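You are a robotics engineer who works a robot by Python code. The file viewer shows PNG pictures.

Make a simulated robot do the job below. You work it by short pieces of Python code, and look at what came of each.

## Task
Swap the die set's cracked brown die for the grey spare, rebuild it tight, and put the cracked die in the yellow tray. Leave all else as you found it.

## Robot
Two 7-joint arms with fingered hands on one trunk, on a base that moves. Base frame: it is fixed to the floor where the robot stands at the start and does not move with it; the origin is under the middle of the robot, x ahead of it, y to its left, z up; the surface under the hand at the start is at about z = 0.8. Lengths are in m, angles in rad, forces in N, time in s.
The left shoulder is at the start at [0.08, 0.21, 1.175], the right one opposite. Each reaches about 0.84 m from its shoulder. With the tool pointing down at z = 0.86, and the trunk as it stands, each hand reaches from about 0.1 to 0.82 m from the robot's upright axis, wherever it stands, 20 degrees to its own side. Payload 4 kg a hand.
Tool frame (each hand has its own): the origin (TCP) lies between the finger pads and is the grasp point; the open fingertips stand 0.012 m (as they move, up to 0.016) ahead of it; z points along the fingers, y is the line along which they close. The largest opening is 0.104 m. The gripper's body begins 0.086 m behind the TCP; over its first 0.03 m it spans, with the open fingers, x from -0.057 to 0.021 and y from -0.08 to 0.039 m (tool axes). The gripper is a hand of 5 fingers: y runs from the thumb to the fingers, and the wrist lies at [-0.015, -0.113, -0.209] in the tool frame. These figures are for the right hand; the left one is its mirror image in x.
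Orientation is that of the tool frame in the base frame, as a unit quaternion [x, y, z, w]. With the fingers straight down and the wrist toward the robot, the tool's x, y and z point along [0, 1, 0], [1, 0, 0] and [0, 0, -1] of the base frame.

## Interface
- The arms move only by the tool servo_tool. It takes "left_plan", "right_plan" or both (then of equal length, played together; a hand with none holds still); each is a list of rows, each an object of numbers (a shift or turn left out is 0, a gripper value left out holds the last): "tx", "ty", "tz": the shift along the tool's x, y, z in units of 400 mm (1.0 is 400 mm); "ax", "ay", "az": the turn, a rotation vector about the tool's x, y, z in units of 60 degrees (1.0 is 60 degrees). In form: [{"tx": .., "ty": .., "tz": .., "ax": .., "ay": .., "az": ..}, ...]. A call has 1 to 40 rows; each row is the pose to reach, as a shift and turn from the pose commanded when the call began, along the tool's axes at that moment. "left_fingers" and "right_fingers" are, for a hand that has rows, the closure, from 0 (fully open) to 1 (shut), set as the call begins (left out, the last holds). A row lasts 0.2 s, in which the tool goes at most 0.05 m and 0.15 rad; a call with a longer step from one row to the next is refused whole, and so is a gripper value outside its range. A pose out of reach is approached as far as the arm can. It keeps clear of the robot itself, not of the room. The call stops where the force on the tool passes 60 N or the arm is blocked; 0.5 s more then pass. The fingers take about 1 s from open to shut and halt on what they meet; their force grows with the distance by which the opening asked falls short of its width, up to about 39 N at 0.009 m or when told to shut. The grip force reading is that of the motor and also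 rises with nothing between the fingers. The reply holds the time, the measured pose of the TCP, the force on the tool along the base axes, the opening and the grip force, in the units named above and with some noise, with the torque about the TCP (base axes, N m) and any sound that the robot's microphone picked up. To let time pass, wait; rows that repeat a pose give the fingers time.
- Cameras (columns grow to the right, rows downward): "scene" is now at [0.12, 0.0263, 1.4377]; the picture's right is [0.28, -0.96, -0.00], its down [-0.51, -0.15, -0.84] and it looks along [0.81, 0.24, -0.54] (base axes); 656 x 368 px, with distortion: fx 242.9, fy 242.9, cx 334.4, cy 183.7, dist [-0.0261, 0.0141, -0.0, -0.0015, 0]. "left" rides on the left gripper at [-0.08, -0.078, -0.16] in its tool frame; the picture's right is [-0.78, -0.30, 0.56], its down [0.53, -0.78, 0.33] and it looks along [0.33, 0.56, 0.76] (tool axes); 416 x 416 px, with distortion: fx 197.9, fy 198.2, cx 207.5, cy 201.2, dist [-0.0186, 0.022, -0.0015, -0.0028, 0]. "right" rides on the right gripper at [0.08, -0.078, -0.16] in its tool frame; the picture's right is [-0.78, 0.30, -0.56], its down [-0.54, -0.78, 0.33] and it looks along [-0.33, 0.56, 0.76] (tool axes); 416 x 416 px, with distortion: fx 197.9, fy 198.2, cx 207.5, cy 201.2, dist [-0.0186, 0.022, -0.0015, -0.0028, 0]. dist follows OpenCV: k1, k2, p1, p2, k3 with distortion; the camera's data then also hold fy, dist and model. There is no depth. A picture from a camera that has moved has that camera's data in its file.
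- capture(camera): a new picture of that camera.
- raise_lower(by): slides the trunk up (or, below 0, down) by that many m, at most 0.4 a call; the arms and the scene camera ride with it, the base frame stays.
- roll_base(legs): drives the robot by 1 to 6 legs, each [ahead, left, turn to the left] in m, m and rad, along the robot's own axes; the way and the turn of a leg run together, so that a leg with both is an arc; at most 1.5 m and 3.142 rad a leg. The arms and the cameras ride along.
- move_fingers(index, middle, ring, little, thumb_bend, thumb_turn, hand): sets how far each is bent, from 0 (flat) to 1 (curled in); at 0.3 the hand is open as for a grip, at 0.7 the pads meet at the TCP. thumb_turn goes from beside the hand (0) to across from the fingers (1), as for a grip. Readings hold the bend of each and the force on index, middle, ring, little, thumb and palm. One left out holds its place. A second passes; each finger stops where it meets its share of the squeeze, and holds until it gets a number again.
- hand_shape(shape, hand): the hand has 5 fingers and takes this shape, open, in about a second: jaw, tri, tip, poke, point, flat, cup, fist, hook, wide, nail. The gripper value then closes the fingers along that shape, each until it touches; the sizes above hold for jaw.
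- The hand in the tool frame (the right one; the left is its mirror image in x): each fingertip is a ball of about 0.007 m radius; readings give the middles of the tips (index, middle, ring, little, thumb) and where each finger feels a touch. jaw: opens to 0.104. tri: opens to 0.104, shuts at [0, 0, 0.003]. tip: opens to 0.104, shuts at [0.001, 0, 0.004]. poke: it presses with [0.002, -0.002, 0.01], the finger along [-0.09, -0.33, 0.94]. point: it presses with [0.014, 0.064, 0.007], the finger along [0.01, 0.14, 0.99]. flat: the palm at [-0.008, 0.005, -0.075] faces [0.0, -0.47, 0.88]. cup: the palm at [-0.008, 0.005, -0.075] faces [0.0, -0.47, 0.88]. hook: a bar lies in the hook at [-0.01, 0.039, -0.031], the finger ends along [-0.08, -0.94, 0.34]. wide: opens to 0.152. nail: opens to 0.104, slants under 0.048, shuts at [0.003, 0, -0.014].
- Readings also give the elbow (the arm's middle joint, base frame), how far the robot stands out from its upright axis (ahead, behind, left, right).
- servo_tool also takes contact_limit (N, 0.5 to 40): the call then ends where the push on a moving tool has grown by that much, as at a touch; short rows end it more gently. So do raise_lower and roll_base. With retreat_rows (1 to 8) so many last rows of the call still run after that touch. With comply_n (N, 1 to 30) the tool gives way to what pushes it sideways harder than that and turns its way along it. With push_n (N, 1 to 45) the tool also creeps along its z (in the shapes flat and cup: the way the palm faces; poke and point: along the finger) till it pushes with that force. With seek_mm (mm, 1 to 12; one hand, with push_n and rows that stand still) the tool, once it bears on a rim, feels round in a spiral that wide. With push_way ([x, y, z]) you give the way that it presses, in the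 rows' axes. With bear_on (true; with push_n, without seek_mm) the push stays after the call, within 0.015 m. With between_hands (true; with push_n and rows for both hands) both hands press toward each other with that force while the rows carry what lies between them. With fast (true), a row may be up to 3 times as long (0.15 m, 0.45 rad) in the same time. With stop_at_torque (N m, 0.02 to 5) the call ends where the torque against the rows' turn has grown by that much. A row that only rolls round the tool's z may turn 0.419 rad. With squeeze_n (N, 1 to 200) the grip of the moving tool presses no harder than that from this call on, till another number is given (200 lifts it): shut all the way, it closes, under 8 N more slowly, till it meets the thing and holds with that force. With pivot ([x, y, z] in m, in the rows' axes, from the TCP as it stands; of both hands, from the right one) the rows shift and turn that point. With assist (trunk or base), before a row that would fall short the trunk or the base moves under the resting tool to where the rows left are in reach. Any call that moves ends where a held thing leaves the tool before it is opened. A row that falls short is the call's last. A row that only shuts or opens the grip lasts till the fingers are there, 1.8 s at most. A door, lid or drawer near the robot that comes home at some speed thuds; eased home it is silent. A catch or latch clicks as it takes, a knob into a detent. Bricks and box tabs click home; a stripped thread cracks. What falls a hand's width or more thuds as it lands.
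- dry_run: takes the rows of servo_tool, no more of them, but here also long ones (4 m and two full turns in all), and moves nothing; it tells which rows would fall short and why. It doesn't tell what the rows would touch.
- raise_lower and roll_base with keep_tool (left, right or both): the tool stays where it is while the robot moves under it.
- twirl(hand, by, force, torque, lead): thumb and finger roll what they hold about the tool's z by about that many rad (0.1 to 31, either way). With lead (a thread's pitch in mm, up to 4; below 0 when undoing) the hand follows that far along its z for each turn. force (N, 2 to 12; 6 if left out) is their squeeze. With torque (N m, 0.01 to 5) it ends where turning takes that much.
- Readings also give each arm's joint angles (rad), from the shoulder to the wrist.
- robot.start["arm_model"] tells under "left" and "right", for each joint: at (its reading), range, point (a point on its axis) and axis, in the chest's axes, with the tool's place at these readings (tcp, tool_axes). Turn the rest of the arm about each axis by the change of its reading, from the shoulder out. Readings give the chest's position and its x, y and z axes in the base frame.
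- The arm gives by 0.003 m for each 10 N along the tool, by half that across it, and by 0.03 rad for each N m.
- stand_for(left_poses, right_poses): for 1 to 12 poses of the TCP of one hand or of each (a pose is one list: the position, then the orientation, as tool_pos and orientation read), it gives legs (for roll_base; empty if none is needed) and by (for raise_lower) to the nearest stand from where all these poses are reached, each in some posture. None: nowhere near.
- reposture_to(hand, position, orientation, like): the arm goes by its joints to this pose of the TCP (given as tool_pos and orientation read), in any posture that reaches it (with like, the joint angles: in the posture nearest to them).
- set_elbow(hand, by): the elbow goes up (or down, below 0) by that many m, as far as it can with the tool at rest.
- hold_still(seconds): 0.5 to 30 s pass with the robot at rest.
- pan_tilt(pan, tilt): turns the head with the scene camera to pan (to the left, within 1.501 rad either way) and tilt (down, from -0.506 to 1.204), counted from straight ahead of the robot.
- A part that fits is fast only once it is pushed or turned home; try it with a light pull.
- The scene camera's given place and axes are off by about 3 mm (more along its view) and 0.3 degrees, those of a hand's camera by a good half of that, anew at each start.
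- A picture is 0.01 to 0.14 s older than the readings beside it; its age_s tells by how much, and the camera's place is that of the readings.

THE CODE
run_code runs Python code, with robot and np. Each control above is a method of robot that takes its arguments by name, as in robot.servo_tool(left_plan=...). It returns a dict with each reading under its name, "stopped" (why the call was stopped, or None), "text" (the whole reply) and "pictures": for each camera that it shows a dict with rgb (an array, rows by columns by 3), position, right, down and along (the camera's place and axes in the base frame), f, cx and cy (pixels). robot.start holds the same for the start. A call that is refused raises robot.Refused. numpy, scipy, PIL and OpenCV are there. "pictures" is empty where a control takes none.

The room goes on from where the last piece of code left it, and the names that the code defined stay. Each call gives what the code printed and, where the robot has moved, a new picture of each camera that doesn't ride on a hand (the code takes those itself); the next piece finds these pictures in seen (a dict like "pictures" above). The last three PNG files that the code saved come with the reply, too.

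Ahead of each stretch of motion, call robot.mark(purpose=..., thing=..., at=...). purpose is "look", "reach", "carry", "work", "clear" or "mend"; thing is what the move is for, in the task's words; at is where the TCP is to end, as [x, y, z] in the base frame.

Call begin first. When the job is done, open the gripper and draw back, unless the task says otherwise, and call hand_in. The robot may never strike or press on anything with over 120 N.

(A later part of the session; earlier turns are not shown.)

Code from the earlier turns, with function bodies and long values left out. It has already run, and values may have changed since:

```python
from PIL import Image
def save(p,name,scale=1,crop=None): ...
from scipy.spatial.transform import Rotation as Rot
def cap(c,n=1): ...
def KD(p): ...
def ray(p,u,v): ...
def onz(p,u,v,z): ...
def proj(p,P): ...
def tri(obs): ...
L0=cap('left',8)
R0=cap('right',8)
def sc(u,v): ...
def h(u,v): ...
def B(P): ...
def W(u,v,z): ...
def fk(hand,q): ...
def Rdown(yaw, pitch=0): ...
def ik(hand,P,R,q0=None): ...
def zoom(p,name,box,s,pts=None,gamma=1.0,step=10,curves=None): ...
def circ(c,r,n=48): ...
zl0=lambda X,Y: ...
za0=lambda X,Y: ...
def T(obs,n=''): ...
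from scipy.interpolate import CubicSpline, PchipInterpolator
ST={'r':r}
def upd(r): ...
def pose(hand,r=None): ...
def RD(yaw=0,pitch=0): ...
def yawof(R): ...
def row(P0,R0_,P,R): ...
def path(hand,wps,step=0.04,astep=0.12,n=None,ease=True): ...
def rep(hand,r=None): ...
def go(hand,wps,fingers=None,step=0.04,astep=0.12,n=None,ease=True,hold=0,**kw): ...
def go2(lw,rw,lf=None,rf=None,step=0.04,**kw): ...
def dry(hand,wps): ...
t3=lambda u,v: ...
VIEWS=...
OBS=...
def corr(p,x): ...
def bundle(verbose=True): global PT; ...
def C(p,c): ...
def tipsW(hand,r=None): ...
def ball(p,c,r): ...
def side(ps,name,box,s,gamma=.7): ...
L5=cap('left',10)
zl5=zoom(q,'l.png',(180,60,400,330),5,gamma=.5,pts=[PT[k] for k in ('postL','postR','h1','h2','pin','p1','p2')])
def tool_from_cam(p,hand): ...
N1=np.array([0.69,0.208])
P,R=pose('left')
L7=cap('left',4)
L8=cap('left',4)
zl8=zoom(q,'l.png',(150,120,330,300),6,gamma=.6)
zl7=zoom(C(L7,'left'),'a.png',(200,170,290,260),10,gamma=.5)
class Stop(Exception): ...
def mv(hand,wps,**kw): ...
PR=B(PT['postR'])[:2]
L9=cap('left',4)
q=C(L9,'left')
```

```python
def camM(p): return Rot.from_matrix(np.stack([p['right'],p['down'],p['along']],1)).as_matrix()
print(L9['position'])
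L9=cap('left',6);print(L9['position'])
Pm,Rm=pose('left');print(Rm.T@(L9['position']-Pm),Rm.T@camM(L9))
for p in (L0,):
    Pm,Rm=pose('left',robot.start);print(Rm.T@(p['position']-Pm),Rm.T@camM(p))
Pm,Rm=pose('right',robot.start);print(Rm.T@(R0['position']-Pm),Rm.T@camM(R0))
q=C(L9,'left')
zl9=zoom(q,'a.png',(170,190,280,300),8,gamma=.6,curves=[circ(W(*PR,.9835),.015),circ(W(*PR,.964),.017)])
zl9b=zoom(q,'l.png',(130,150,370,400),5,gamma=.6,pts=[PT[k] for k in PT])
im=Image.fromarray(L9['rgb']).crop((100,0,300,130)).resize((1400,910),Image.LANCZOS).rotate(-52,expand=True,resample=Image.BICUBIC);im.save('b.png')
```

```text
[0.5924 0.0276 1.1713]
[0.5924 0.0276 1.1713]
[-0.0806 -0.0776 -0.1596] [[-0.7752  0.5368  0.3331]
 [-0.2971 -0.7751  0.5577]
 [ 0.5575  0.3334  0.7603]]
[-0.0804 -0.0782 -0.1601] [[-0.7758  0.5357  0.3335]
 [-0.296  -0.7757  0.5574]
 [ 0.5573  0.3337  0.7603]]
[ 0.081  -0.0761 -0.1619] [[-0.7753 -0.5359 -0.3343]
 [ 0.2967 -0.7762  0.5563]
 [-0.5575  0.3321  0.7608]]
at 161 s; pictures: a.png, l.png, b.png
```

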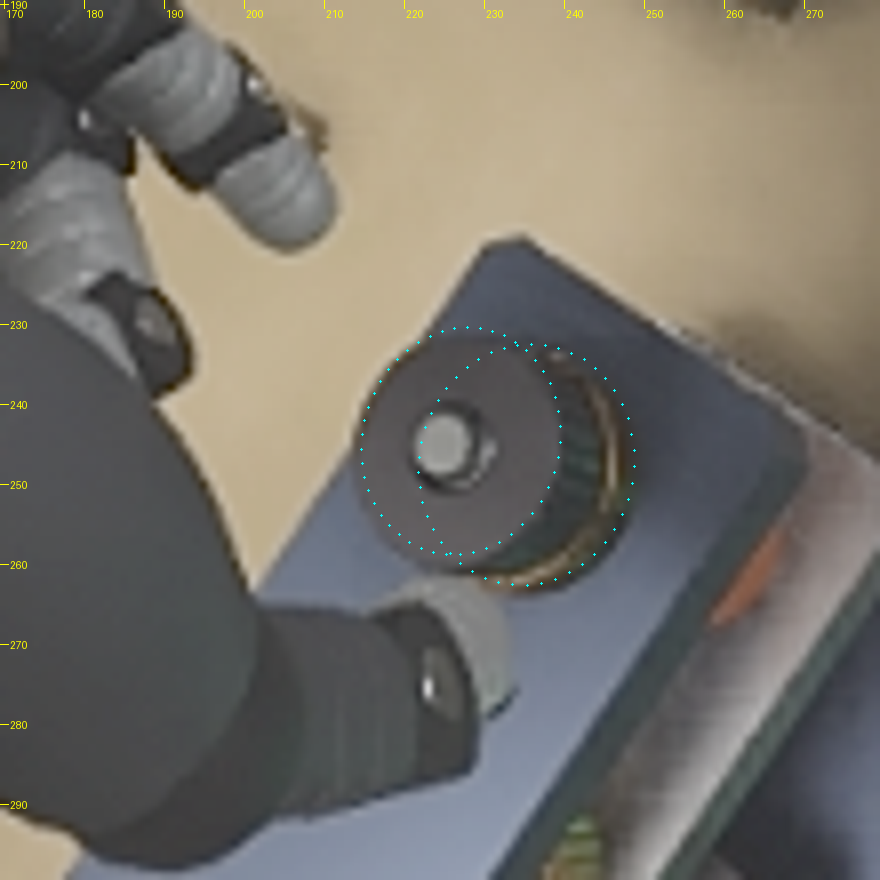

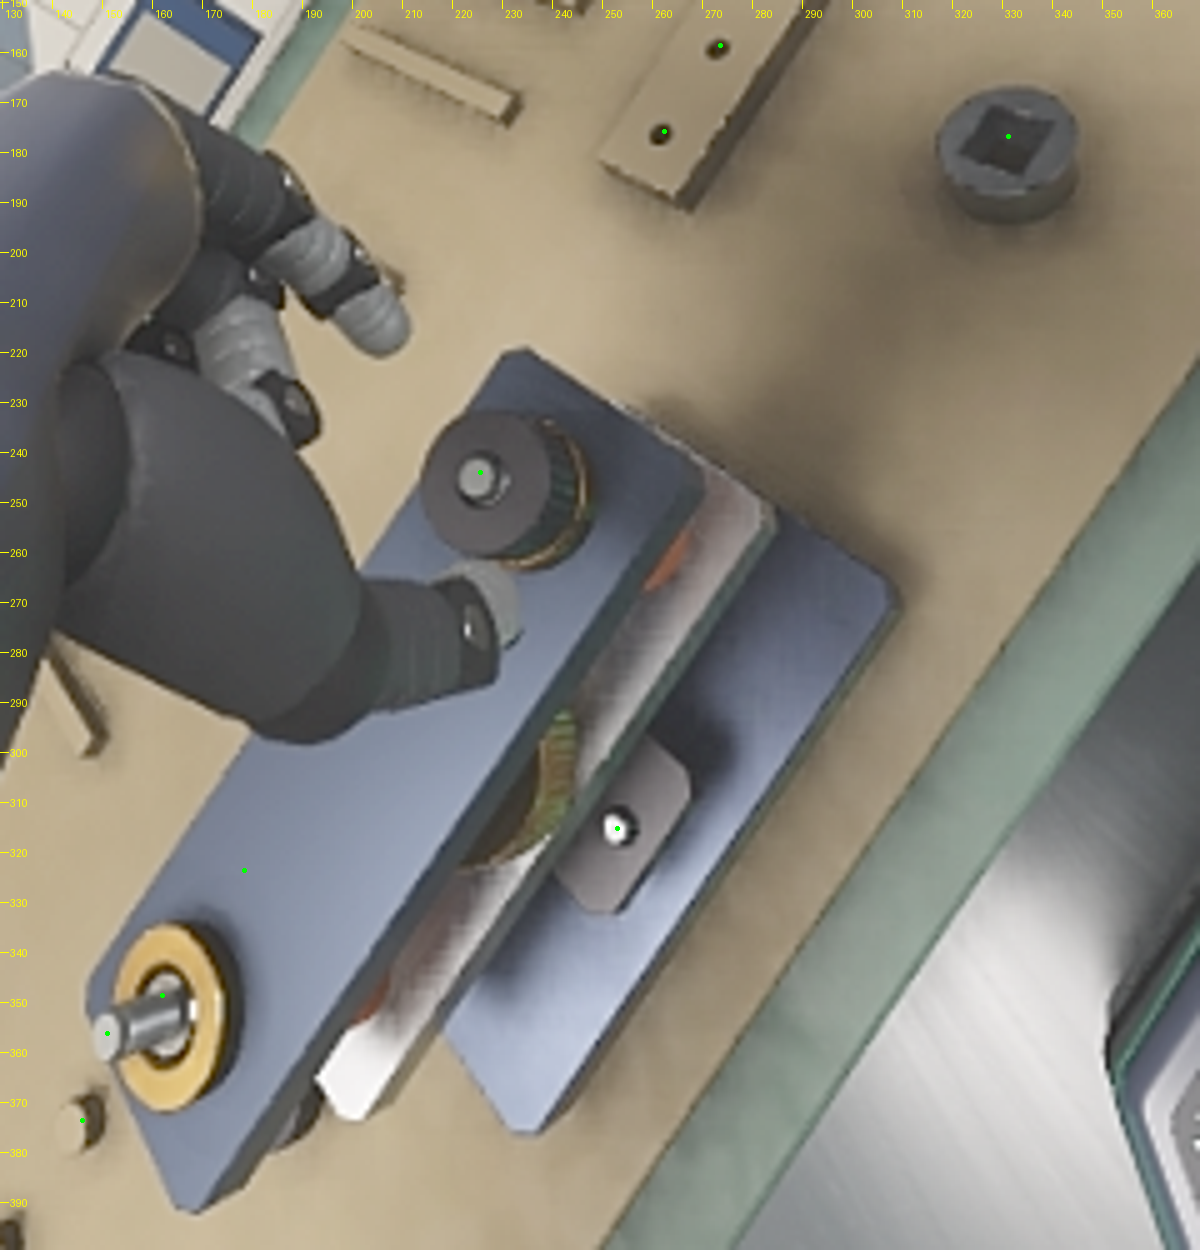

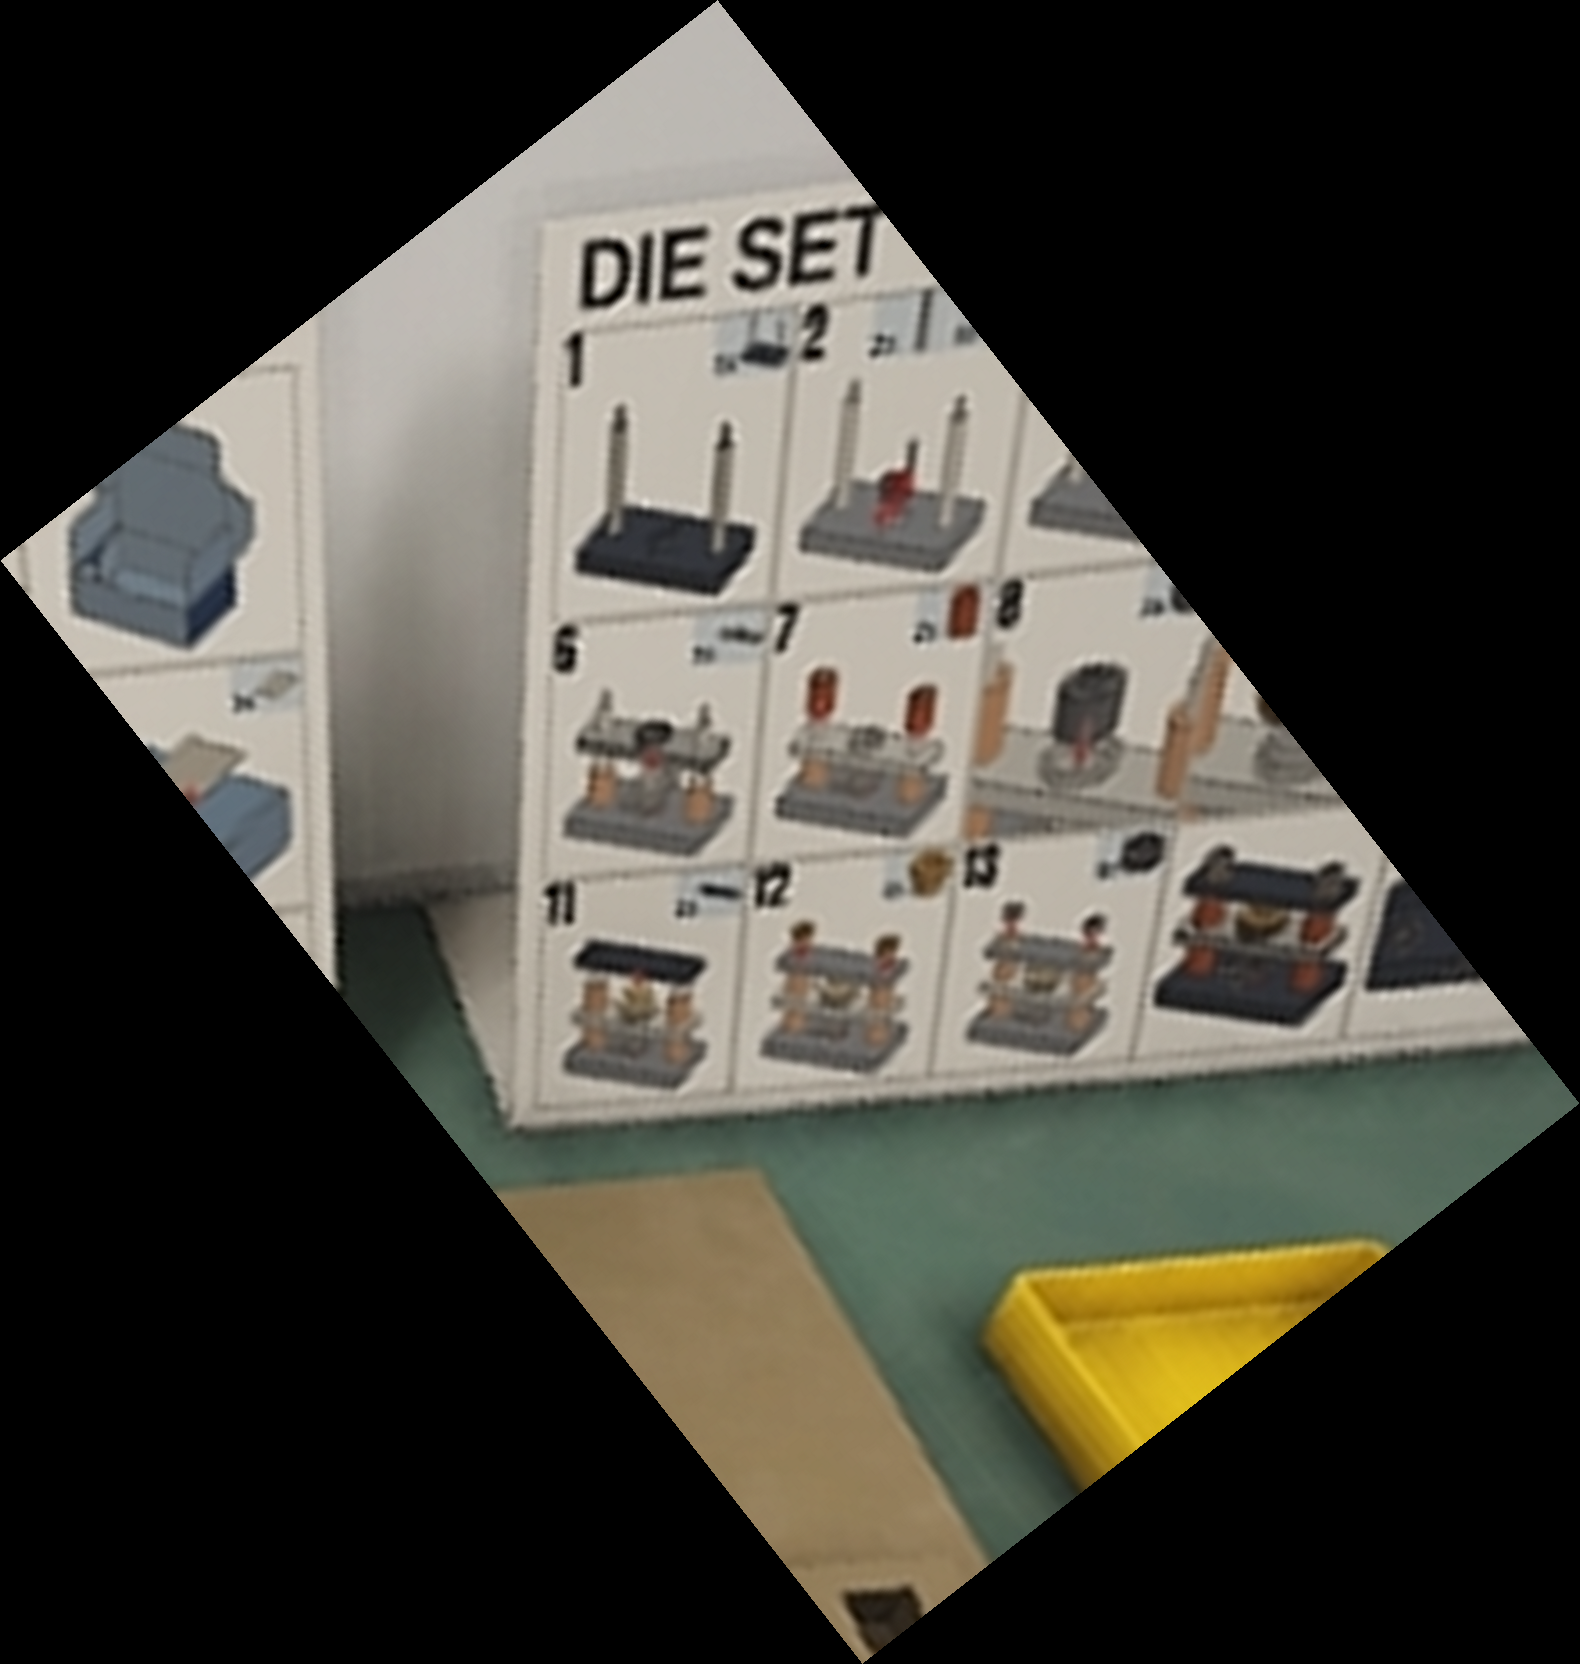

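```python
VIEWS['L9']=(L9,'left',1);VIEWS['L5']=(L5,'left',1)
for k,uv in dict(postR=zl9(444,445),postL=zl9b(107,1036),h1=zl9b(660,134),h2=zl9b(717,48),spare=zl9b(1007,139),pin=zl9b(617,828),h3=h(570,285),sq=h(595,245),BR=h(470,197),sheetBR=h(390,287),sheet2BL=h(418,245)).items(): OBS[k]['L9']=uv
for k,uv in dict(postR=zl5(731,299),postL=(190+373/16-.5,210+470/16-.5),h1=zl5(785,210),h2=zl5(880,108),pin=zl5(673,880),sheetBR=zl5(350,78)).items(): OBS[k]['L5']=uv
bundle()
PL=B(PT['postL'])[:2];PR=B(PT['postR'])[:2]
```

```text
S0 rms 0.24 []
S1 rms 0.24 []
S2 rms 0.24 []
L0 rms 0.27 []
L2 rms 0.15 []
L3 rms 0.28 [('sheetBR', array([-0.3, -1.1]))]
R0 rms 0.33 []
R2 rms 0.21 []
R3 rms 0.24 []
L9 rms 0.28 [('sheetBR', array([1., 0.]))]
L5 rms 0.14 []
{'scene': array([ 0.0033,  0.0007, -0.0027,  0.0036,  0.0042,  0.0018]), 'left': array([-0.0009, -0.0008,  0.0016,  0.0042,  0.0004, -0.0011]), 'right': array([-0.001 , -0.0001, -0.0004, -0.0054, -0.0013, -0.0016])} [ 0.0006 -0.0002  0.0007]
postL [0.69  0.069 0.987]
postR [ 0.6887 -0.0746  0.9866]
pin [ 0.6556 -0.0024  0.8717]
h1 [ 0.7886 -0.1993  0.8328]
h2 [ 0.7874 -0.2386  0.8343]
h3 [ 0.7866 -0.2785  0.8347]
sq [ 0.7861 -0.3238  0.8345]
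BR [ 1.0058 -0.3746  0.8138]
FL [0.6149 0.3667 0.8092]
FR [ 0.608  -0.3717  0.8145]
p1 [0.6838 0.3179 0.821 ]
p2 [0.6836 0.2571 0.8202]
p3 [0.7743 0.3173 0.8207]
p4 [0.7736 0.2568 0.8197]
p5 [0.773  0.1963 0.8218]
p6 [0.7725 0.1363 0.822 ]
sheetBR [ 1.0524 -0.2209  0.8062]
sheet2BL [ 1.0532 -0.2929  0.8073]
spare [ 0.6771 -0.2378  0.8417]
at 161 s; pictures: none, as the robot has not moved
```

```python
CMD={'left':(W(.6884,-.0733,1.0076),RD(-.5)),'right':(W(.80,-.42,1.06),RD(0))}
def base(hand):
    Pm,Rm=pose(hand)
    if CMD.get(hand) is None: return Pm,Rm
    Pc,Rc=CMD[hand]
    return Pc,Rc
def path(hand,wps,step=0.04,astep=0.12,n=None,ease=True):
    P0,R0_=base(hand)
    Ps=[P0]+[np.array(w[0],float) for w in wps];Rs=[R0_]
    for w in wps: Rs.append(Rs[-1] if w[1] is None else w[1])
    rv=[Rot.from_matrix(R0_.T@R).as_rotvec() for R in Rs]
    seg=[max(np.linalg.norm(Ps[i+1]-Ps[i])/step,Rot.from_matrix(Rs[i].T@Rs[i+1]).magnitude()/astep,1e-3) for i in range(len(wps))]
    s=np.r_[0,np.cumsum(seg)]
    f=PchipInterpolator(s,np.c_[np.array([B(p) for p in Ps]),np.array(rv)])
    N=n or max(1,int(np.ceil(s[-1]*(1.25 if ease and s[-1]>2 else 1))))
    while True:
        t=np.arange(1,N+1)/N
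        if ease and N>2: t=0.4*t+0.6*(0.5-0.5*np.cos(np.pi*t))
        X=f(t*s[-1]);XX=np.vstack([f(0),X]);d=np.diff(XX,axis=0)
        if np.linalg.norm(d[:,:3],axis=1).max()<0.049 and np.linalg.norm(d[:,3:],axis=1).max()<0.147: break
        N+=1
    ST['end_'+hand]=(Ps[-1],Rs[-1])
    return [row(P0,R0_,W(*x[:3]),R0_@Rot.from_rotvec(x[3:]).as_matrix()) for x in X]
def after(hand,r,kw):
    soft=any(k in kw for k in ('push_n','comply_n'))
    CMD[hand]=None if (r['stopped'] or soft) else ST['end_'+hand]
def go(hand,wps,fingers=None,step=0.04,astep=0.12,n=None,ease=True,hold=0,**kw):
    rows=path(hand,wps,step,astep,n,ease);rows+= [rows[-1]]*hold
    a={hand+'_plan':rows}
    if fingers is not None: a[hand+'_fingers']=float(fingers)
    r=upd(robot.servo_tool(**a,**kw));after(hand,r,kw);rep(hand);return r
def go2(lw,rw,lf=None,rf=None,step=0.04,**kw):
    n=max(len(path('left',lw,step)),len(path('right',rw,step)))
    a=dict(left_plan=path('left',lw,step,n=n),right_plan=path('right',rw,step,n=n))
    if lf is not None:a['left_fingers']=float(lf)
    if rf is not None:a['right_fingers']=float(rf)
    r=upd(robot.servo_tool(**a,**kw));after('left',r,kw);after('right',r,kw);rep('left');rep('right');return r
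def grip(hand,f,rows=1,**kw):
    ST['end_'+hand]=base(hand)
    r=upd(robot.servo_tool(**{hand+'_plan':[{}]*rows if False else [dict(tx=0.)]*rows,hand+'_fingers':float(f)},**kw));after(hand,r,kw);rep(hand);return r
def tw(hand,**kw):
    r=upd(robot.twirl(hand=hand,**kw));CMD[hand]=None;rep(hand);return r
mv('left',[(W(*PR,.979),RD(-.5))],step=0.012,hold=1)
robot.mark(purpose='work',thing='right nut: undo',at=W(*PR,.99).tolist())
r=tw('left',by=-31,force=6,lead=-2.0)
L10=cap('left',4);q=C(L10,'left')
zoom(q,'l.png',(185,205,255,275),12,gamma=.45,curves=[circ(W(*PR,.9835+0.002*abs(r['fingers rolled'])/6.283),.015),circ(W(*PR,.964),.017)])
```

```text
t=161.7 left B[ 0.6882 -0.0753  0.98  ] yaw -0.504 zax [-0.005 -0.004 -1.   ] F[-0.8  0.1 -1. ] M[0.   0.02 0.01] w 0.0458 g 0.1 ff [0.1, 0.0, 0.0, 0.0, 0.0, 0.0] stop=None
   > left joints allow a turn about the tool's z of: [2.793, -1.047]
t=234.9 left B[ 0.6876 -0.0727  0.9888] yaw 0.210 zax [ 0.014 -0.017 -1.   ] F[ 1.  -0.1 -0.3] M[0.01 0.02 0.01] w 0.0308 g 0.0 ff [0.1, 0.1, 0.0, 0.1, 0.3, 0.0] stop=None
   > fingers rolled: -16.406
   > strokes: 6
at 235 s; pictures: scene, l.png
```

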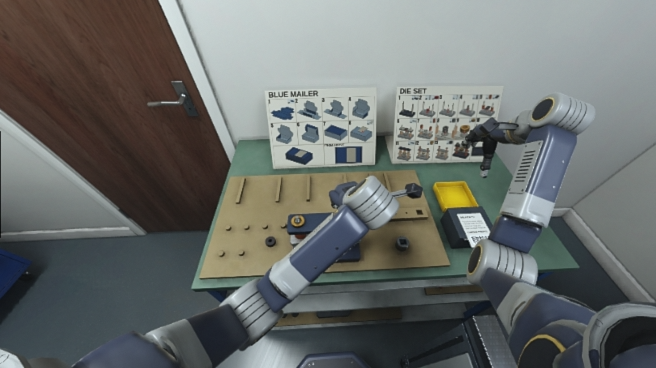

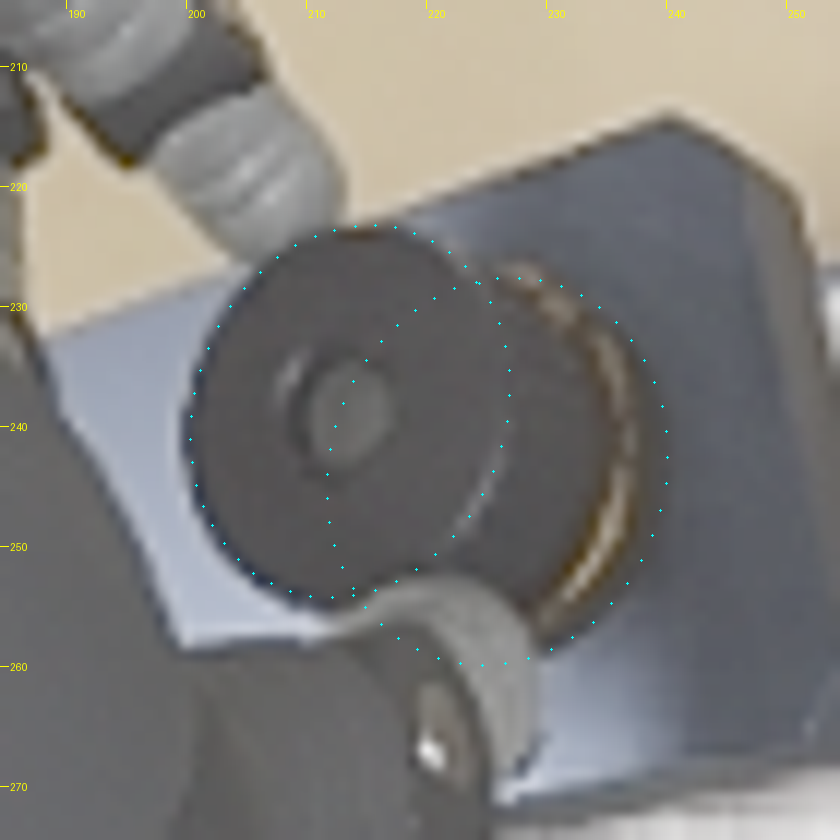

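```python
mv('left',[(W(*PR,.9845),RD(.21))],n=1,hold=1)
r=tw('left',by=-16,force=6,lead=-2.0)
L10=cap('left',4);q=C(L10,'left')
zoom(q,'l.png',(185,205,255,275),12,gamma=.45,curves=[circ(W(*PR,.9945),.015),circ(W(*PR,.964),.017)])
print(ST['r']['left_fingertips'])
```

```text
t=235.6 left B[ 0.6863 -0.075   0.9844] yaw 0.208 zax [ 0.003  0.003 -1.   ] F[0.8 1.1 0.7] M[ 0.   -0.03  0.04] w 0.0309 g 0.0 ff [0.2, 0.0, 0.0, 0.0, 0.1, 0.0] stop=None
   > left joints allow a turn about the tool's z of: [3.491, -2.094]
t=307.8 left B[ 0.6883 -0.0737  0.9882] yaw 2.311 zax [ 0.005 -0.011 -1.   ] F[0.2 0.1 0.4] M[-0.01  0.01  0.01] w 0.0366 g 0.0 ff [0.1, 0.0, 0.0, 0.0, 0.1, 0.1] stop=None
   > fingers rolled: -7.365
   > strokes: 7
[[-0.0006, 0.0257, 0.0041], [0.0094, -0.0036, -0.0489], [0.0243, -0.0072, -0.0556], [0.0363, -0.0079, -0.0618], [-0.0001, -0.0265, 0.0027]]
at 308 s; pictures: scene, l.png
```

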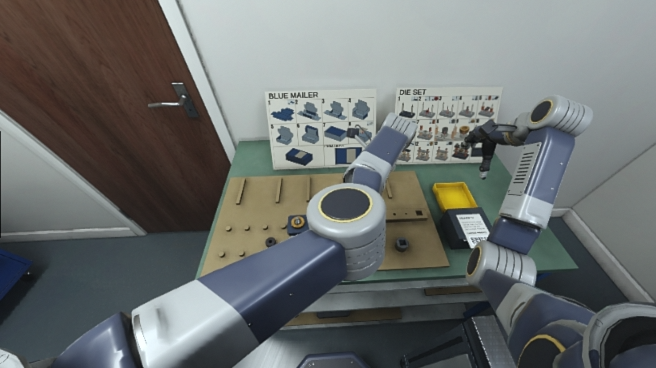

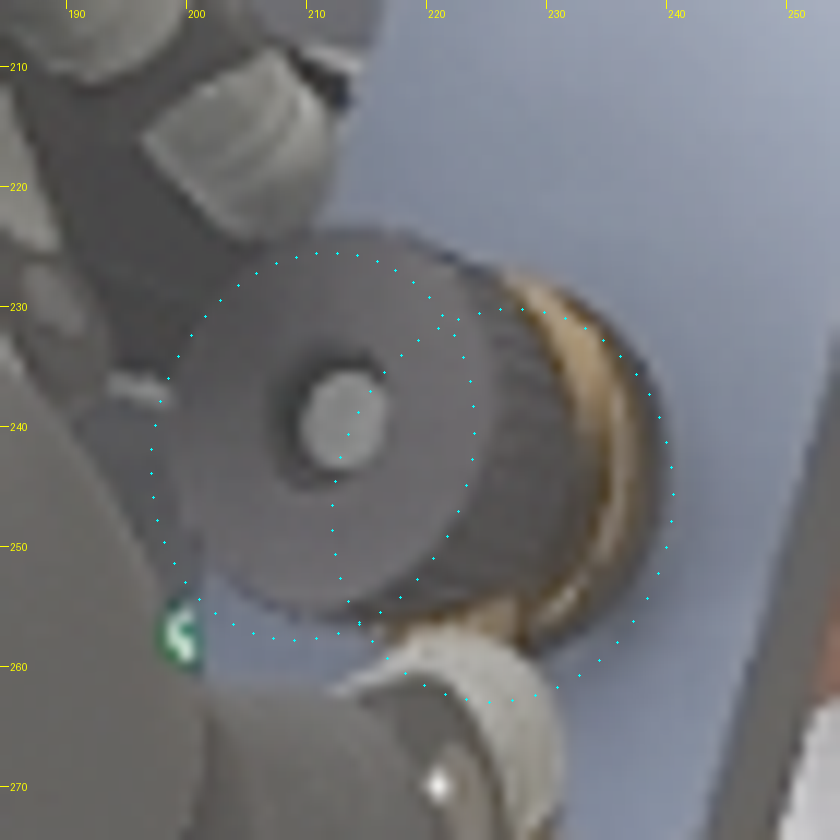

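```python
print(ST['r']['text'])
def yawpath(hand,P,y0,y1,rate=0.3,dz=0,ease=True):
    P0,R0_=base(hand);N=max(2,int(np.ceil(abs(y1-y0)/rate)))
    t=np.arange(1,N+1)/N
    if ease: t=0.5*t+0.5*(0.5-0.5*np.cos(np.pi*t))
    rows=[];P=np.array(P)
    Rt=RD(y0).T@R0_
    for a in t:
        R=RD(y0+(y1-y0)*a)@Rot.from_rotvec(Rot.from_matrix(Rt).as_rotvec()*(1-a)).as_matrix()
        rows.append(row(P0,R0_,P0+(P-P0)*a+[0,0,dz*a],R))
    ST['end_'+hand]=(P+[0,0,dz],RD(y1))
    return rows
rows=yawpath('left',W(*PR,.9865),2.311,-0.7,rate=0.11)
print(len(rows),robot.dry_run(left_plan=rows)['text'])
```

```text
time_s: 307.8
left_tool_pos: [0.6872, 0.0831, 0.9882]
left_orientation: [-0.465, 0.885, -0.006, 0.001]
left_force: [0.2, 0.1, 0.4]
left_mean force: [-0.12, -0.15, -0.37]
left_moment: [-0.01, 0.01, 0.01]
left_gripper_width: 0.0366
left_grasp_force: 0.0
left_shape: tip
left_bend: [0.55, 0.93, 0.95, 0.96, 0.56, 1.0]
left_finger forces: [0.1, 0.0, 0.0, 0.0, 0.1, 0.1]
left_fingertips: [[-0.0006, 0.0257, 0.0041], [0.0094, -0.0036, -0.0489], [0.0243, -0.0072, -0.0556], [0.0363, -0.0079, -0.0618], [-0.0001, -0.0265, 0.0027]]
left_joint angles: [-0.862, 1.477, 1.822, 0.335, -1.965, -2.004, 2.824]
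left_elbow: [0.4806, 0.0858, 1.257]
right_tool_pos: [0.8748, -0.2285, 1.0589]
right_orientation: [0.622, 0.783, 0.0, -0.003]
right_force: [0.9, -0.4, 0.0]
right_mean force: [0.0, 0.22, 0.04]
right_moment: [0.02, 0.02, -0.01]
right_gripper_width: 0.1037
right_grasp_force: 0.1
right_shape: jaw
right_bend: [0.3, 0.3, 0.3, 0.3, 0.3, 0.97]
right_finger forces: [0.0, 0.0, 0.0, 0.1, 0.1, 0.0]
right_fingertips: [[0.0063, 0.0576, 0.0031], [-0.011, 0.0587, 0.0033], [-0.028, 0.0586, -0.0003], [-0.0423, 0.0575, -0.0194], [0.0002, -0.0579, 0.0023]]
right_joint angles: [0.548, 0.873, -0.03, 1.358, 0.335, -1.648, -0.405]
right_elbow: [0.5511, -0.2038, 1.0718]
trunk travel left (down, up): [-0.651, 0.189]
robot x, y, heading: [0.2233, 0.0541, 0.221]
stands out: [0.654, 0.27, 0.299, 0.482]
chest position: [0.224, 0.0527, 1.2792]
chest axes: [[0.9758, 0.2185, -0.0029], [-0.2185, 0.9758, 0.0018], [0.0033, -0.0011, 1.0]]
head pan, tilt: [-0.051, 0.852]
fingers rolled: -7.365
strokes: 7
28 left hand would fall short: row 15, 16, 17, 18, 19, 20, 21, 22, 23, 24, 25, 26, 27, 28 (row 15: the arm would meet the other arm; short by 0.0 m and 0.087 rad; another posture of the arm reaches the last pose; with assist the robot looks for a place from which the rows are in reach)
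left fingertips at the last pose, as now bent (base frame): [[0.71, 0.071, 0.983], [0.688, 0.092, 1.035], [0.692, 0.108, 1.042], [0.696, 0.118, 1.049], [0.663, 0.095, 0.984]]
at 308 s; pictures: scene
```

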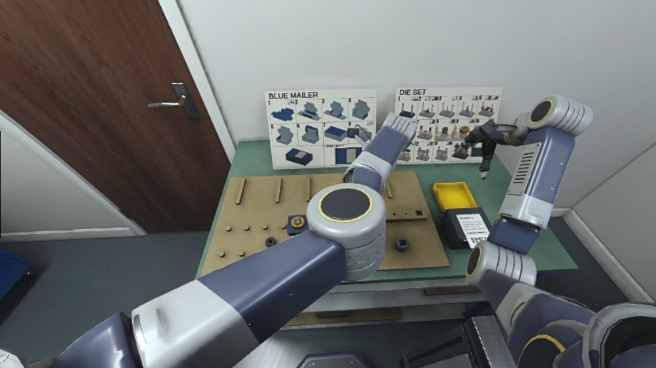

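```python
CMD['left']=None
dry('left',[(W(*PR,1.01),RD(2.2)),(W(*PR,1.06),RD(1.9))])
dry('left',[(W(*PR,1.01),RD(2.31)),(W(*PR,1.06),RD(2.31))])
ch=np.array(ST['r']['chest position']);CA=np.array(ST['r']['chest axes']).T
def ikW(hand,P,R,q0=None):
    ch=np.array(ST['r']['chest position']);CA=Rot.from_matrix(np.array(ST['r']['chest axes']).T).as_matrix()
    q,e,mg,el=ik(hand,CA.T@(P-ch),CA.T@R,q0);return q,e,mg,B(CA@el+ch)
for y in (-1.3,-.9,-.5,0,.5,.9):
    print(y,ikW('left',W(*PR,.987),RD(y),[0.3,.8,-1.1,1.7,.4,-1.6,.6]))
qn=ikW('left',W(*PR,1.06),RD(-.9),[0.3,.8,-1.1,1.7,.4,-1.6,.6]);print(qn)
```

```text
every row is in reach
left fingertips at the last pose, as now bent (base frame): [[0.673, 0.105, 1.056], [0.681, 0.074, 1.108], [0.669, 0.063, 1.115], [0.661, 0.057, 1.122], [0.701, 0.06, 1.057]]
left hand would fall short: row 2 (row 2: joint 3, 6 at its end (1 is at the shoulder); short by 0.012 m and 0.0 rad; the last pose is in reach with the trunk moved by 0.05 m; with assist the robot looks for a place from which the rows are in reach)
left fingertips at the last pose, as now bent (base frame): [[0.666, 0.097, 1.056], [0.685, 0.073, 1.108], [0.679, 0.058, 1.115], [0.673, 0.048, 1.122], [0.709, 0.067, 1.057]]
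-1.3 (array([ 0.3115,  1.0794, -1.3314,  1.5019,  1.1966, -1.1144, -0.2304]), np.float64(1.3386820139872894e-06), np.float64(0.8927715422295561), array([0.5524, 0.3072, 1.1343]))
-0.9 (array([ 0.3101,  1.0694, -1.3975,  1.636 ,  0.8501, -1.1438,  0.3704]), np.float64(1.982307135913893e-06), np.float64(0.8633087808886679), array([0.5517, 0.3069, 1.1328]))
-0.5 (array([ 0.2302,  1.1591, -1.5089,  1.6823,  0.6421, -1.2852,  0.9763]), np.float64(4.120945691929832e-06), np.float64(0.7219369683166594), array([0.5713, 0.2902, 1.1588]))
0 (array([-1.1868,  0.619 ,  0.5637,  1.6041, -0.6728, -1.536 ,  0.4407]), np.float64(1.2539551995587509e-05), np.float64(0.47109372408846073), array([0.3571, 0.0572, 1.0253]))
0.5 (array([-1.4098,  0.8715,  0.912 ,  1.3983, -1.2067, -1.5155,  0.8552]), np.float64(1.681452838164363e-05), np.float64(0.4577421252082836), array([ 0.3265, -0.0114,  1.0768]))
0.9 (array([-1.4379,  1.1562,  1.244 ,  1.1716, -1.6737, -1.4854,  1.2636]), np.float64(1.6133080125395708e-05), np.float64(0.4295818890364276), array([ 0.3235, -0.0623,  1.1525]))
(array([ 0.2978,  1.3103, -1.3674,  1.6751,  1.055 , -1.2033,  0.451 ]), np.float64(2.476787966755436e-06), np.float64(0.8038172459267827), array([0.5792, 0.3115, 1.1989]))
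at 308 s; pictures: scene
```

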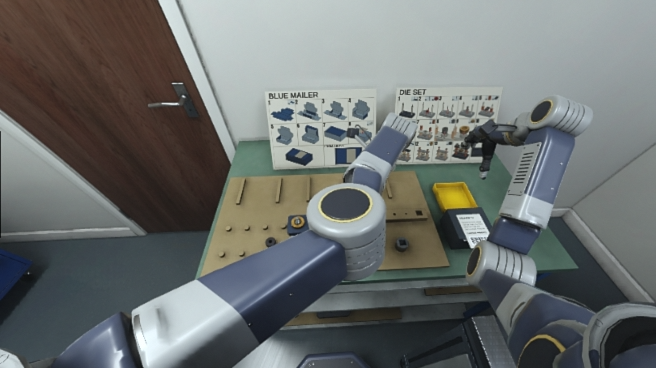

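```python
dry('left',[(W(*PR,1.01),RD(2.2)),(W(*PR,1.08),RD(1.6))])
qa=ikW('left',W(*PR,1.08),RD(1.6),ST['r']['left_joint angles']);print(qa)
qb=ikW('left',W(*PR,1.08),RD(-1.0),[0.3,1.1,-1.3,1.6,.8,-1.2,.4]);print(qb)
CAm=Rot.from_matrix(CA).as_matrix()
for t in np.linspace(0,1,9):
    p,Rr,pts=fk('left',qa[0]*(1-t)+qb[0]*t);print(B(CAm@p+ch),B(CAm@Rr[:,2]).round(2),B(CAm@pts[3]+ch).round(2))
rows=yawpath('left',W(*PR,.9865),2.311,1.1,rate=0.11)
print(len(rows),robot.dry_run(left_plan=rows)['text'])
```

```text
every row is in reach
left fingertips at the last pose, as now bent (base frame): [[0.68, 0.108, 1.076], [0.679, 0.076, 1.128], [0.665, 0.07, 1.135], [0.654, 0.066, 1.142], [0.694, 0.056, 1.077]]
(array([-1.1934,  1.5559,  1.482 ,  0.7566, -2.0926, -1.8903,  1.9321]), np.float64(2.8267282503345697e-05), np.float64(0.11678226153666005), array([ 0.3981, -0.0772,  1.2729]))
(array([ 0.3002,  1.3471, -1.3217,  1.6489,  1.1694, -1.2105,  0.3102]), np.float64(2.673834434995263e-06), np.float64(0.7966607034940341), array([0.5815, 0.3127, 1.2087]))
[ 0.6887 -0.0746  1.08  ] [ 0. -0. -1.] [ 0.4  -0.08  1.27]
[ 0.7808 -0.0311  1.1286] [ 0.16 -0.23 -0.96] [ 0.45 -0.05  1.26]
[0.8577 0.009  1.2108] [ 0.37 -0.38 -0.85] [ 0.5  -0.02  1.25]
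[0.9    0.0299 1.3094] [ 0.52 -0.45 -0.72] [0.54 0.03 1.23]
[0.903  0.0145 1.388 ] [ 0.59 -0.48 -0.66] [0.57 0.08 1.22]
[ 0.8785 -0.0346  1.4067] [ 0.57 -0.45 -0.69] [0.59 0.14 1.22]
[ 0.8387 -0.0876  1.3455] [ 0.47 -0.36 -0.81] [0.6  0.2  1.21]
[ 0.7804 -0.1065  1.2205] [ 0.29 -0.19 -0.94] [0.6  0.26 1.21]
[ 0.6887 -0.0746  1.08  ] [ 0. -0. -1.] [0.58 0.31 1.21]
12 every row is in reach
left fingertips at the last pose, as now bent (base frame): [[0.693, 0.108, 0.983], [0.677, 0.081, 1.035], [0.661, 0.082, 1.042], [0.65, 0.084, 1.049], [0.681, 0.056, 0.984]]
at 308 s; pictures: scene
```

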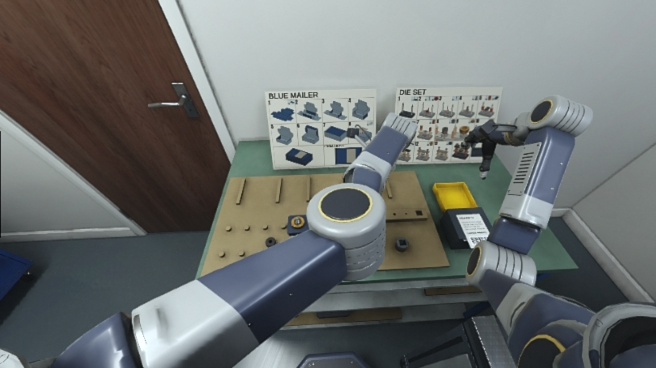

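```python
def yawgo(hand,P,y1,rate=0.25,dz=0,fingers=None,hold=0,ease=True,**kw):
    y0=yawof(base(hand)[1])
    while y0-y1>np.pi+.6:y0-=2*np.pi
    rows=yawpath(hand,P,y0,y1,rate,dz,ease);rows+=[rows[-1]]*hold
    a={hand+'_plan':rows}
    if fingers is not None:a[hand+'_fingers']=float(fingers)
    r=upd(robot.servo_tool(**a,**kw));after(hand,r,kw);rep(hand);return r
def elb(hand): print('elbow',B(ST['r'][hand+'_elbow']),ST['r'][hand+'_joint angles'])
robot.mark(purpose='work',thing='right nut: wind the wrist back',at=W(*PR,.9865).tolist())
r=yawgo('left',W(*PR,.9875),1.15,rate=0.2,fingers=0.45,squeeze_n=6);elb('left')
assert not r['stopped']
r=upd(robot.set_elbow(hand='left',by=-0.2));rep('left');elb('left')
rows=yawpath('left',W(*PR,.9875),1.15,-1.2,rate=0.11)
print(len(rows),robot.dry_run(left_plan=rows)['text'])
```

```text
t=309.4 left B[ 0.6876 -0.0737  0.9873] yaw 1.145 zax [ 0.001 -0.003 -1.   ] F[-0.  -0.1 -0.5] M[-0.01 -0.01  0.01] w 0.0565 g 0.0 ff [0.0, 0.0, 0.0, 0.1, 0.1, 0.0] stop=None
   > left joints allow a turn about the tool's z of: [0.349, -1.222]
elbow [ 0.3372 -0.0875  1.2456] [-1.391, 1.475, 1.698, 1.037, -2.204, -1.396, 1.611]
t=311.3 left B[ 0.6889 -0.0744  0.9873] yaw 1.147 zax [ 0.003  0.001 -1.   ] F[-0.1  0.  -0.6] M[ 0.02 -0.01  0.03] w 0.0567 g 0.0 ff [0.0, 0.0, 0.0, 0.0, 0.0, 0.0] stop=None
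   > left hand out of reach, approached as far as the arm can: row 1
elbow [ 0.398  -0.0066  1.0881] [-1.129, 0.956, 0.536, 1.031, -1.14, -1.957, 1.566]
22 every row is in reach
left fingertips at the last pose, as now bent (base frame): [[0.708, 0.053, 0.984], [0.692, 0.091, 1.035], [0.704, 0.102, 1.043], [0.712, 0.109, 1.05], [0.667, 0.112, 0.985]]
at 311 s; pictures: scene
```

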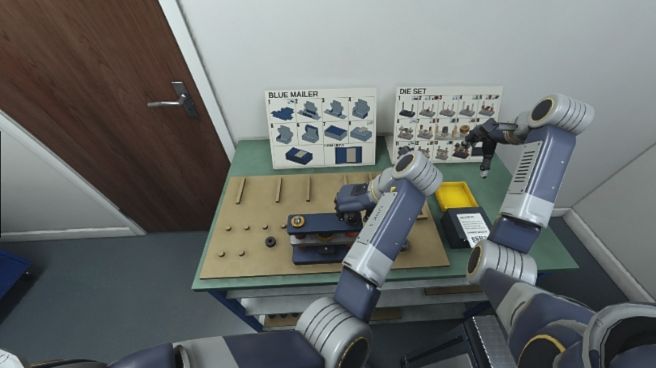

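```python
CMD['left']=None
def ok(r):
    if r['stopped']: raise Stop(r['stopped'])
    return r
ok(yawgo('left',W(*PR,.9865),-1.3,rate=0.22,fingers=0.6,squeeze_n=6));elb('left')
robot.mark(purpose='work',thing='right nut: undo',at=W(*PR,.988).tolist())
ok(grip('left',1.0,squeeze_n=6));print(ST['r']['left_fingertips'])
ok(yawgo('left',W(*PR,.9865),0.5,rate=0.22,dz=0.0006,squeeze_n=6));elb('left');print(ST['r']['left_fingertips'])
L11=cap('left',4);q=C(L11,'left')
zoom(q,'l.png',(185,205,255,275),12,gamma=.45,curves=[circ(W(*PR,.9915),.015),circ(W(*PR,.964),.017)])
```

```text
t=314.1 left B[ 0.6884 -0.075   0.9879] yaw -1.303 zax [-0.006  0.004 -1.   ] F[-0.2  0.6 -0.3] M[-0.03  0.02  0.02] w 0.0422 g 0.0 ff [0.0, 0.0, 0.1, 0.0, 0.0, 0.1] stop=None
   > left joints allow a turn about the tool's z of: [1.92, -3.665]
elbow [0.4237 0.0832 1.0285] [-0.773, 0.675, 0.49, 1.513, 0.225, -1.74, -0.892]
t=315.6 left B[ 0.6882 -0.0749  0.9876] yaw -1.297 zax [-0.004  0.002 -1.   ] F[ 0.6  0.9 -0.4] M[-0.01 -0.04 -0.01] w 0.0258 g 5.7 ff [5.5, 0.0, 0.0, 0.0, 5.7, 0.0] stop=None
   > left joints allow a turn about the tool's z of: [1.92, -3.665]
[[0.0003, 0.0196, 0.005], [0.0087, -0.0024, -0.0533], [0.0255, -0.0071, -0.061], [0.0352, -0.0078, -0.0674], [0.0002, -0.0218, 0.0036]]
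t=317.8 left B[ 0.6882 -0.0746  0.9881] yaw 0.505 zax [ 0.003 -0.002 -1.   ] F[-0.3 -0.   1.2] M[ 0.02  0.01 -0.03] w 0.0258 g 5.9 ff [6.0, 0.1, 0.0, 0.0, 5.7, 0.0] stop=None
   > left joints allow a turn about the tool's z of: [3.84, -1.92]
elbow [0.3675 0.0338 1.0421] [-1.201, 0.738, 0.511, 1.412, -0.963, -1.71, 0.955]
[[0.0003, 0.0196, 0.005], [0.0089, -0.0022, -0.059], [0.0244, -0.0046, -0.0669], [0.0369, -0.0047, -0.0694], [-0.0004, -0.0203, 0.0032]]
at 318 s; pictures: scene, l.png
```

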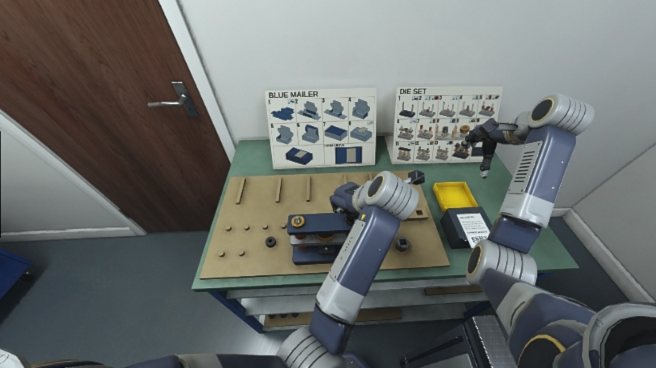

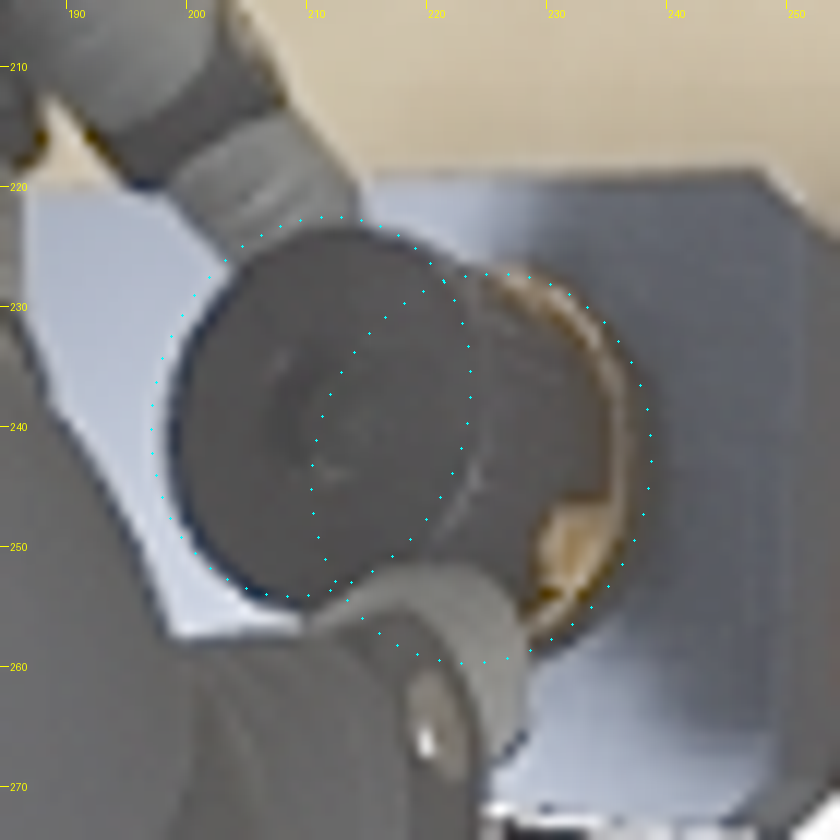

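```python
import io,contextlib
def brief(hand,tag=''):
    r=ST['r'];P,R=pose(hand)
    print(tag,f"t={r['time_s']} B{B(P)} yaw {yawof(R):.2f} F{B(r[hand+'_force']).round(1)} M{B(r[hand+'_moment']).round(2)} w {r[hand+'_gripper_width']} ff {r[hand+'_finger forces']} el {B(r[hand+'_elbow']).round(2)} {r['stopped']}",[l for l in r['text'].split('\n') if 'sound' in l or 'heard' in l])
def quiet(f,*a,**k):
    with contextlib.redirect_stdout(io.StringIO()): return f(*a,**k)
def stroke(hand,uv,z,ya,yb,dz,op,sq=6,rate=0.25,**kw):
    ok(quiet(grip,hand,op,squeeze_n=sq))
    ok(quiet(yawgo,hand,W(*uv,z),ya,rate=0.28))
    ok(quiet(grip,hand,1.0,squeeze_n=sq))
    r=quiet(yawgo,hand,W(*uv,z),yb,rate=rate,dz=dz,**kw);brief(hand);return r
z=.9865
for i in range(4):
    ok(stroke('left',PR,z,-1.5,0.3,0.0006,0.62));z+=0.0005
P,R=base('left')
r=go('left',[(P+[0,0,.014],R)],step=0.002,ease=False,contact_limit=3)
L11=cap('left',4);q=C(L11,'left')
zoom(q,'l.png',(185,205,255,275),12,gamma=.45,curves=[circ(W(*PR,.964),.017)])
print(ST['r']['left_fingertips'])
```

```text
t=324.8 B[ 0.6882 -0.0737  0.9888] yaw 0.30 F[-0.2  1.1 -0.3] M[-0.01 -0.01  0.01] w 0.0267 ff [4.9, 0.1, 0.0, 0.0, 5.1, 0.0] el [0.37 0.05 1.03] None []
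 t=331.5 B[ 0.6879 -0.0735  0.9872] yaw 0.30 F[2.1 0.1 0.1] M[-0.02 -0.03  0.  ] w 0.0272 ff [5.8, 0.0, 0.1, 0.0, 4.5, 0.0] el [0.36 0.04 1.03] None []
 t=338.3 B[ 0.6872 -0.0725  0.9887] yaw 0.30 F[ 0.6 -0.1  0.7] M[ 0.03 -0.01 -0.04] w 0.0271 ff [5.9, 0.0, 0.0, 0.1, 5.8, 0.0] el [0.36 0.04 1.03] None []
 t=345.0 B[ 0.6875 -0.074   0.988 ] yaw 0.30 F[ 3.2  0.3 -0.5] M[-0.05 -0.05  0.01] w 0.0279 ff [6.9, 0.0, 0.0, 0.0, 4.7, 0.0] el [0.36 0.04 1.03] None []
t=347.0 left B[ 0.6889 -0.074   1.0026] yaw 0.301 zax [ 0.001  0.001 -1.   ] F[-0.7  0.7 -1.2] M[0.01 0.01 0.03] w 0.028 g 5.9 ff [5.6, 0.1, 0.1, 0.0, 5.6, 0.0] stop=None
   > left joints allow a turn about the tool's z of: [3.491, -1.92]
[[-0.0011, 0.0205, 0.0044], [0.0084, -0.0026, -0.0579], [0.0249, -0.0037, -0.0662], [0.0371, -0.0055, -0.0702], [0.0006, -0.0223, 0.0023]]
at 347 s; pictures: scene, l.png
```

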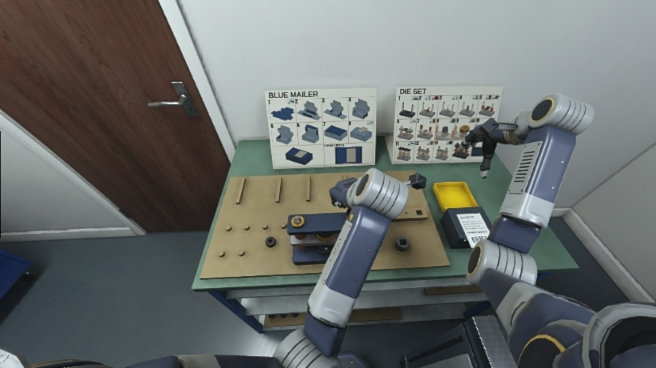

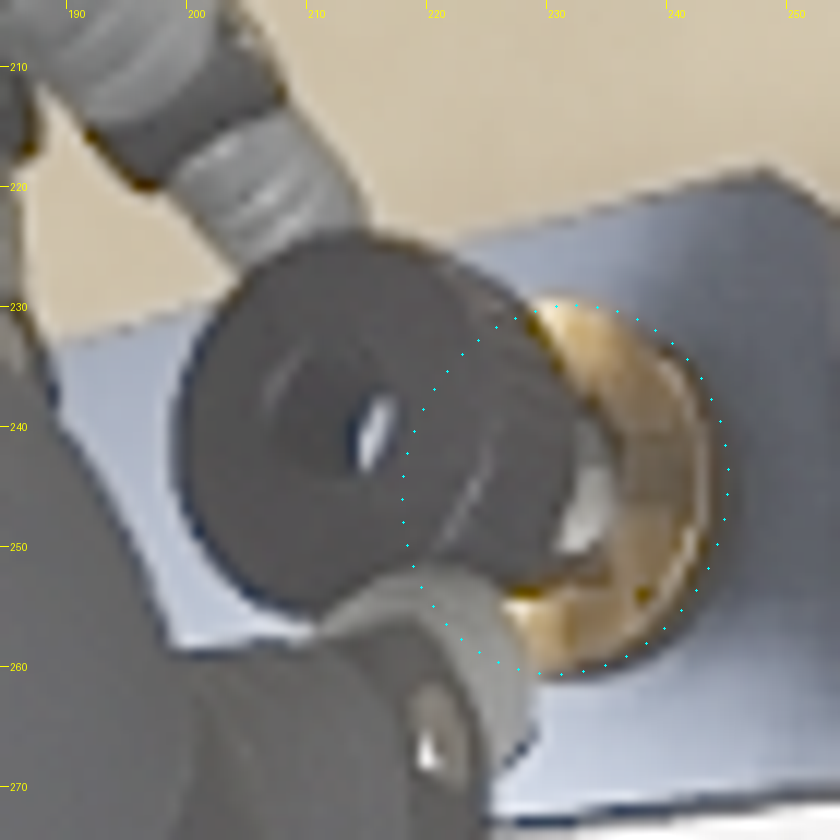

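```python
N2=np.array([0.652,0.205])
robot.mark(purpose='carry',thing='right nut to the board',at=W(*N2,.823).tolist())
wp=[(W(.688,-.055,1.022),RD(.25)),(W(.68,.10,1.025),RD(-.1)),(W(.66,.195,.97),RD(-.3)),(W(*N2,.836),RD(-.3))]
t=robot.dry_run(left_plan=path('left',wp,step=.03))['text'];print(t);assert t.startswith('every')
mv('left',wp,step=.03,squeeze_n=6);elb('left')
r=go('left',[(W(*N2,.818),RD(-.3))],step=0.002,ease=False,contact_limit=2)
L12=cap('left',4);q=C(L12,'left');zl12=zoom(q,'l.png',(150,120,330,300),6,gamma=.6)
```

```text
every row is in reach
left fingertips at the last pose, as now bent (base frame): [[0.608, 0.344, 0.832], [0.586, 0.354, 0.894], [0.586, 0.371, 0.902], [0.585, 0.383, 0.906], [0.566, 0.348, 0.834]]
t=351.5 left B[0.6502 0.2058 0.8373] yaw -0.294 zax [ 0.002  0.004 -1.   ] F[-0.3  0.1 -1.4] M[ 0.02 -0.04  0.01] w 0.0275 g 6.3 ff [5.5, 0.1, 0.0, 0.0, 5.4, 0.0] stop=None
   > left joints allow a turn about the tool's z of: [1.396, -3.84]
elbow [0.2492 0.2528 0.9815] [-0.794, -0.187, 0.845, 1.841, 0.346, -1.1, -0.346]
t=353.5 left B[0.6496 0.2053 0.8257] yaw -0.294 zax [ 0.  0. -1.] F[ 0.7 -0.4 -0.4] M[ 0.05 -0.05 -0.03] w 0.028 g 6.2 ff [5.9, 0.0, 0.1, 0.0, 5.6, 0.1] stop=stopped in row 7 (left hand): the force on the tool changed by as much as was asked; the commanded pose now lies on the row's line, as far along as the tool got
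   > left joints allow a turn about the tool's z of: [1.396, -3.84]
   > stopped in row 7 (left hand): the force on the tool changed by as much as was asked; the commanded pose now lies on the row's line, as far along as the tool got
at 354 s; pictures: scene, l.png
```

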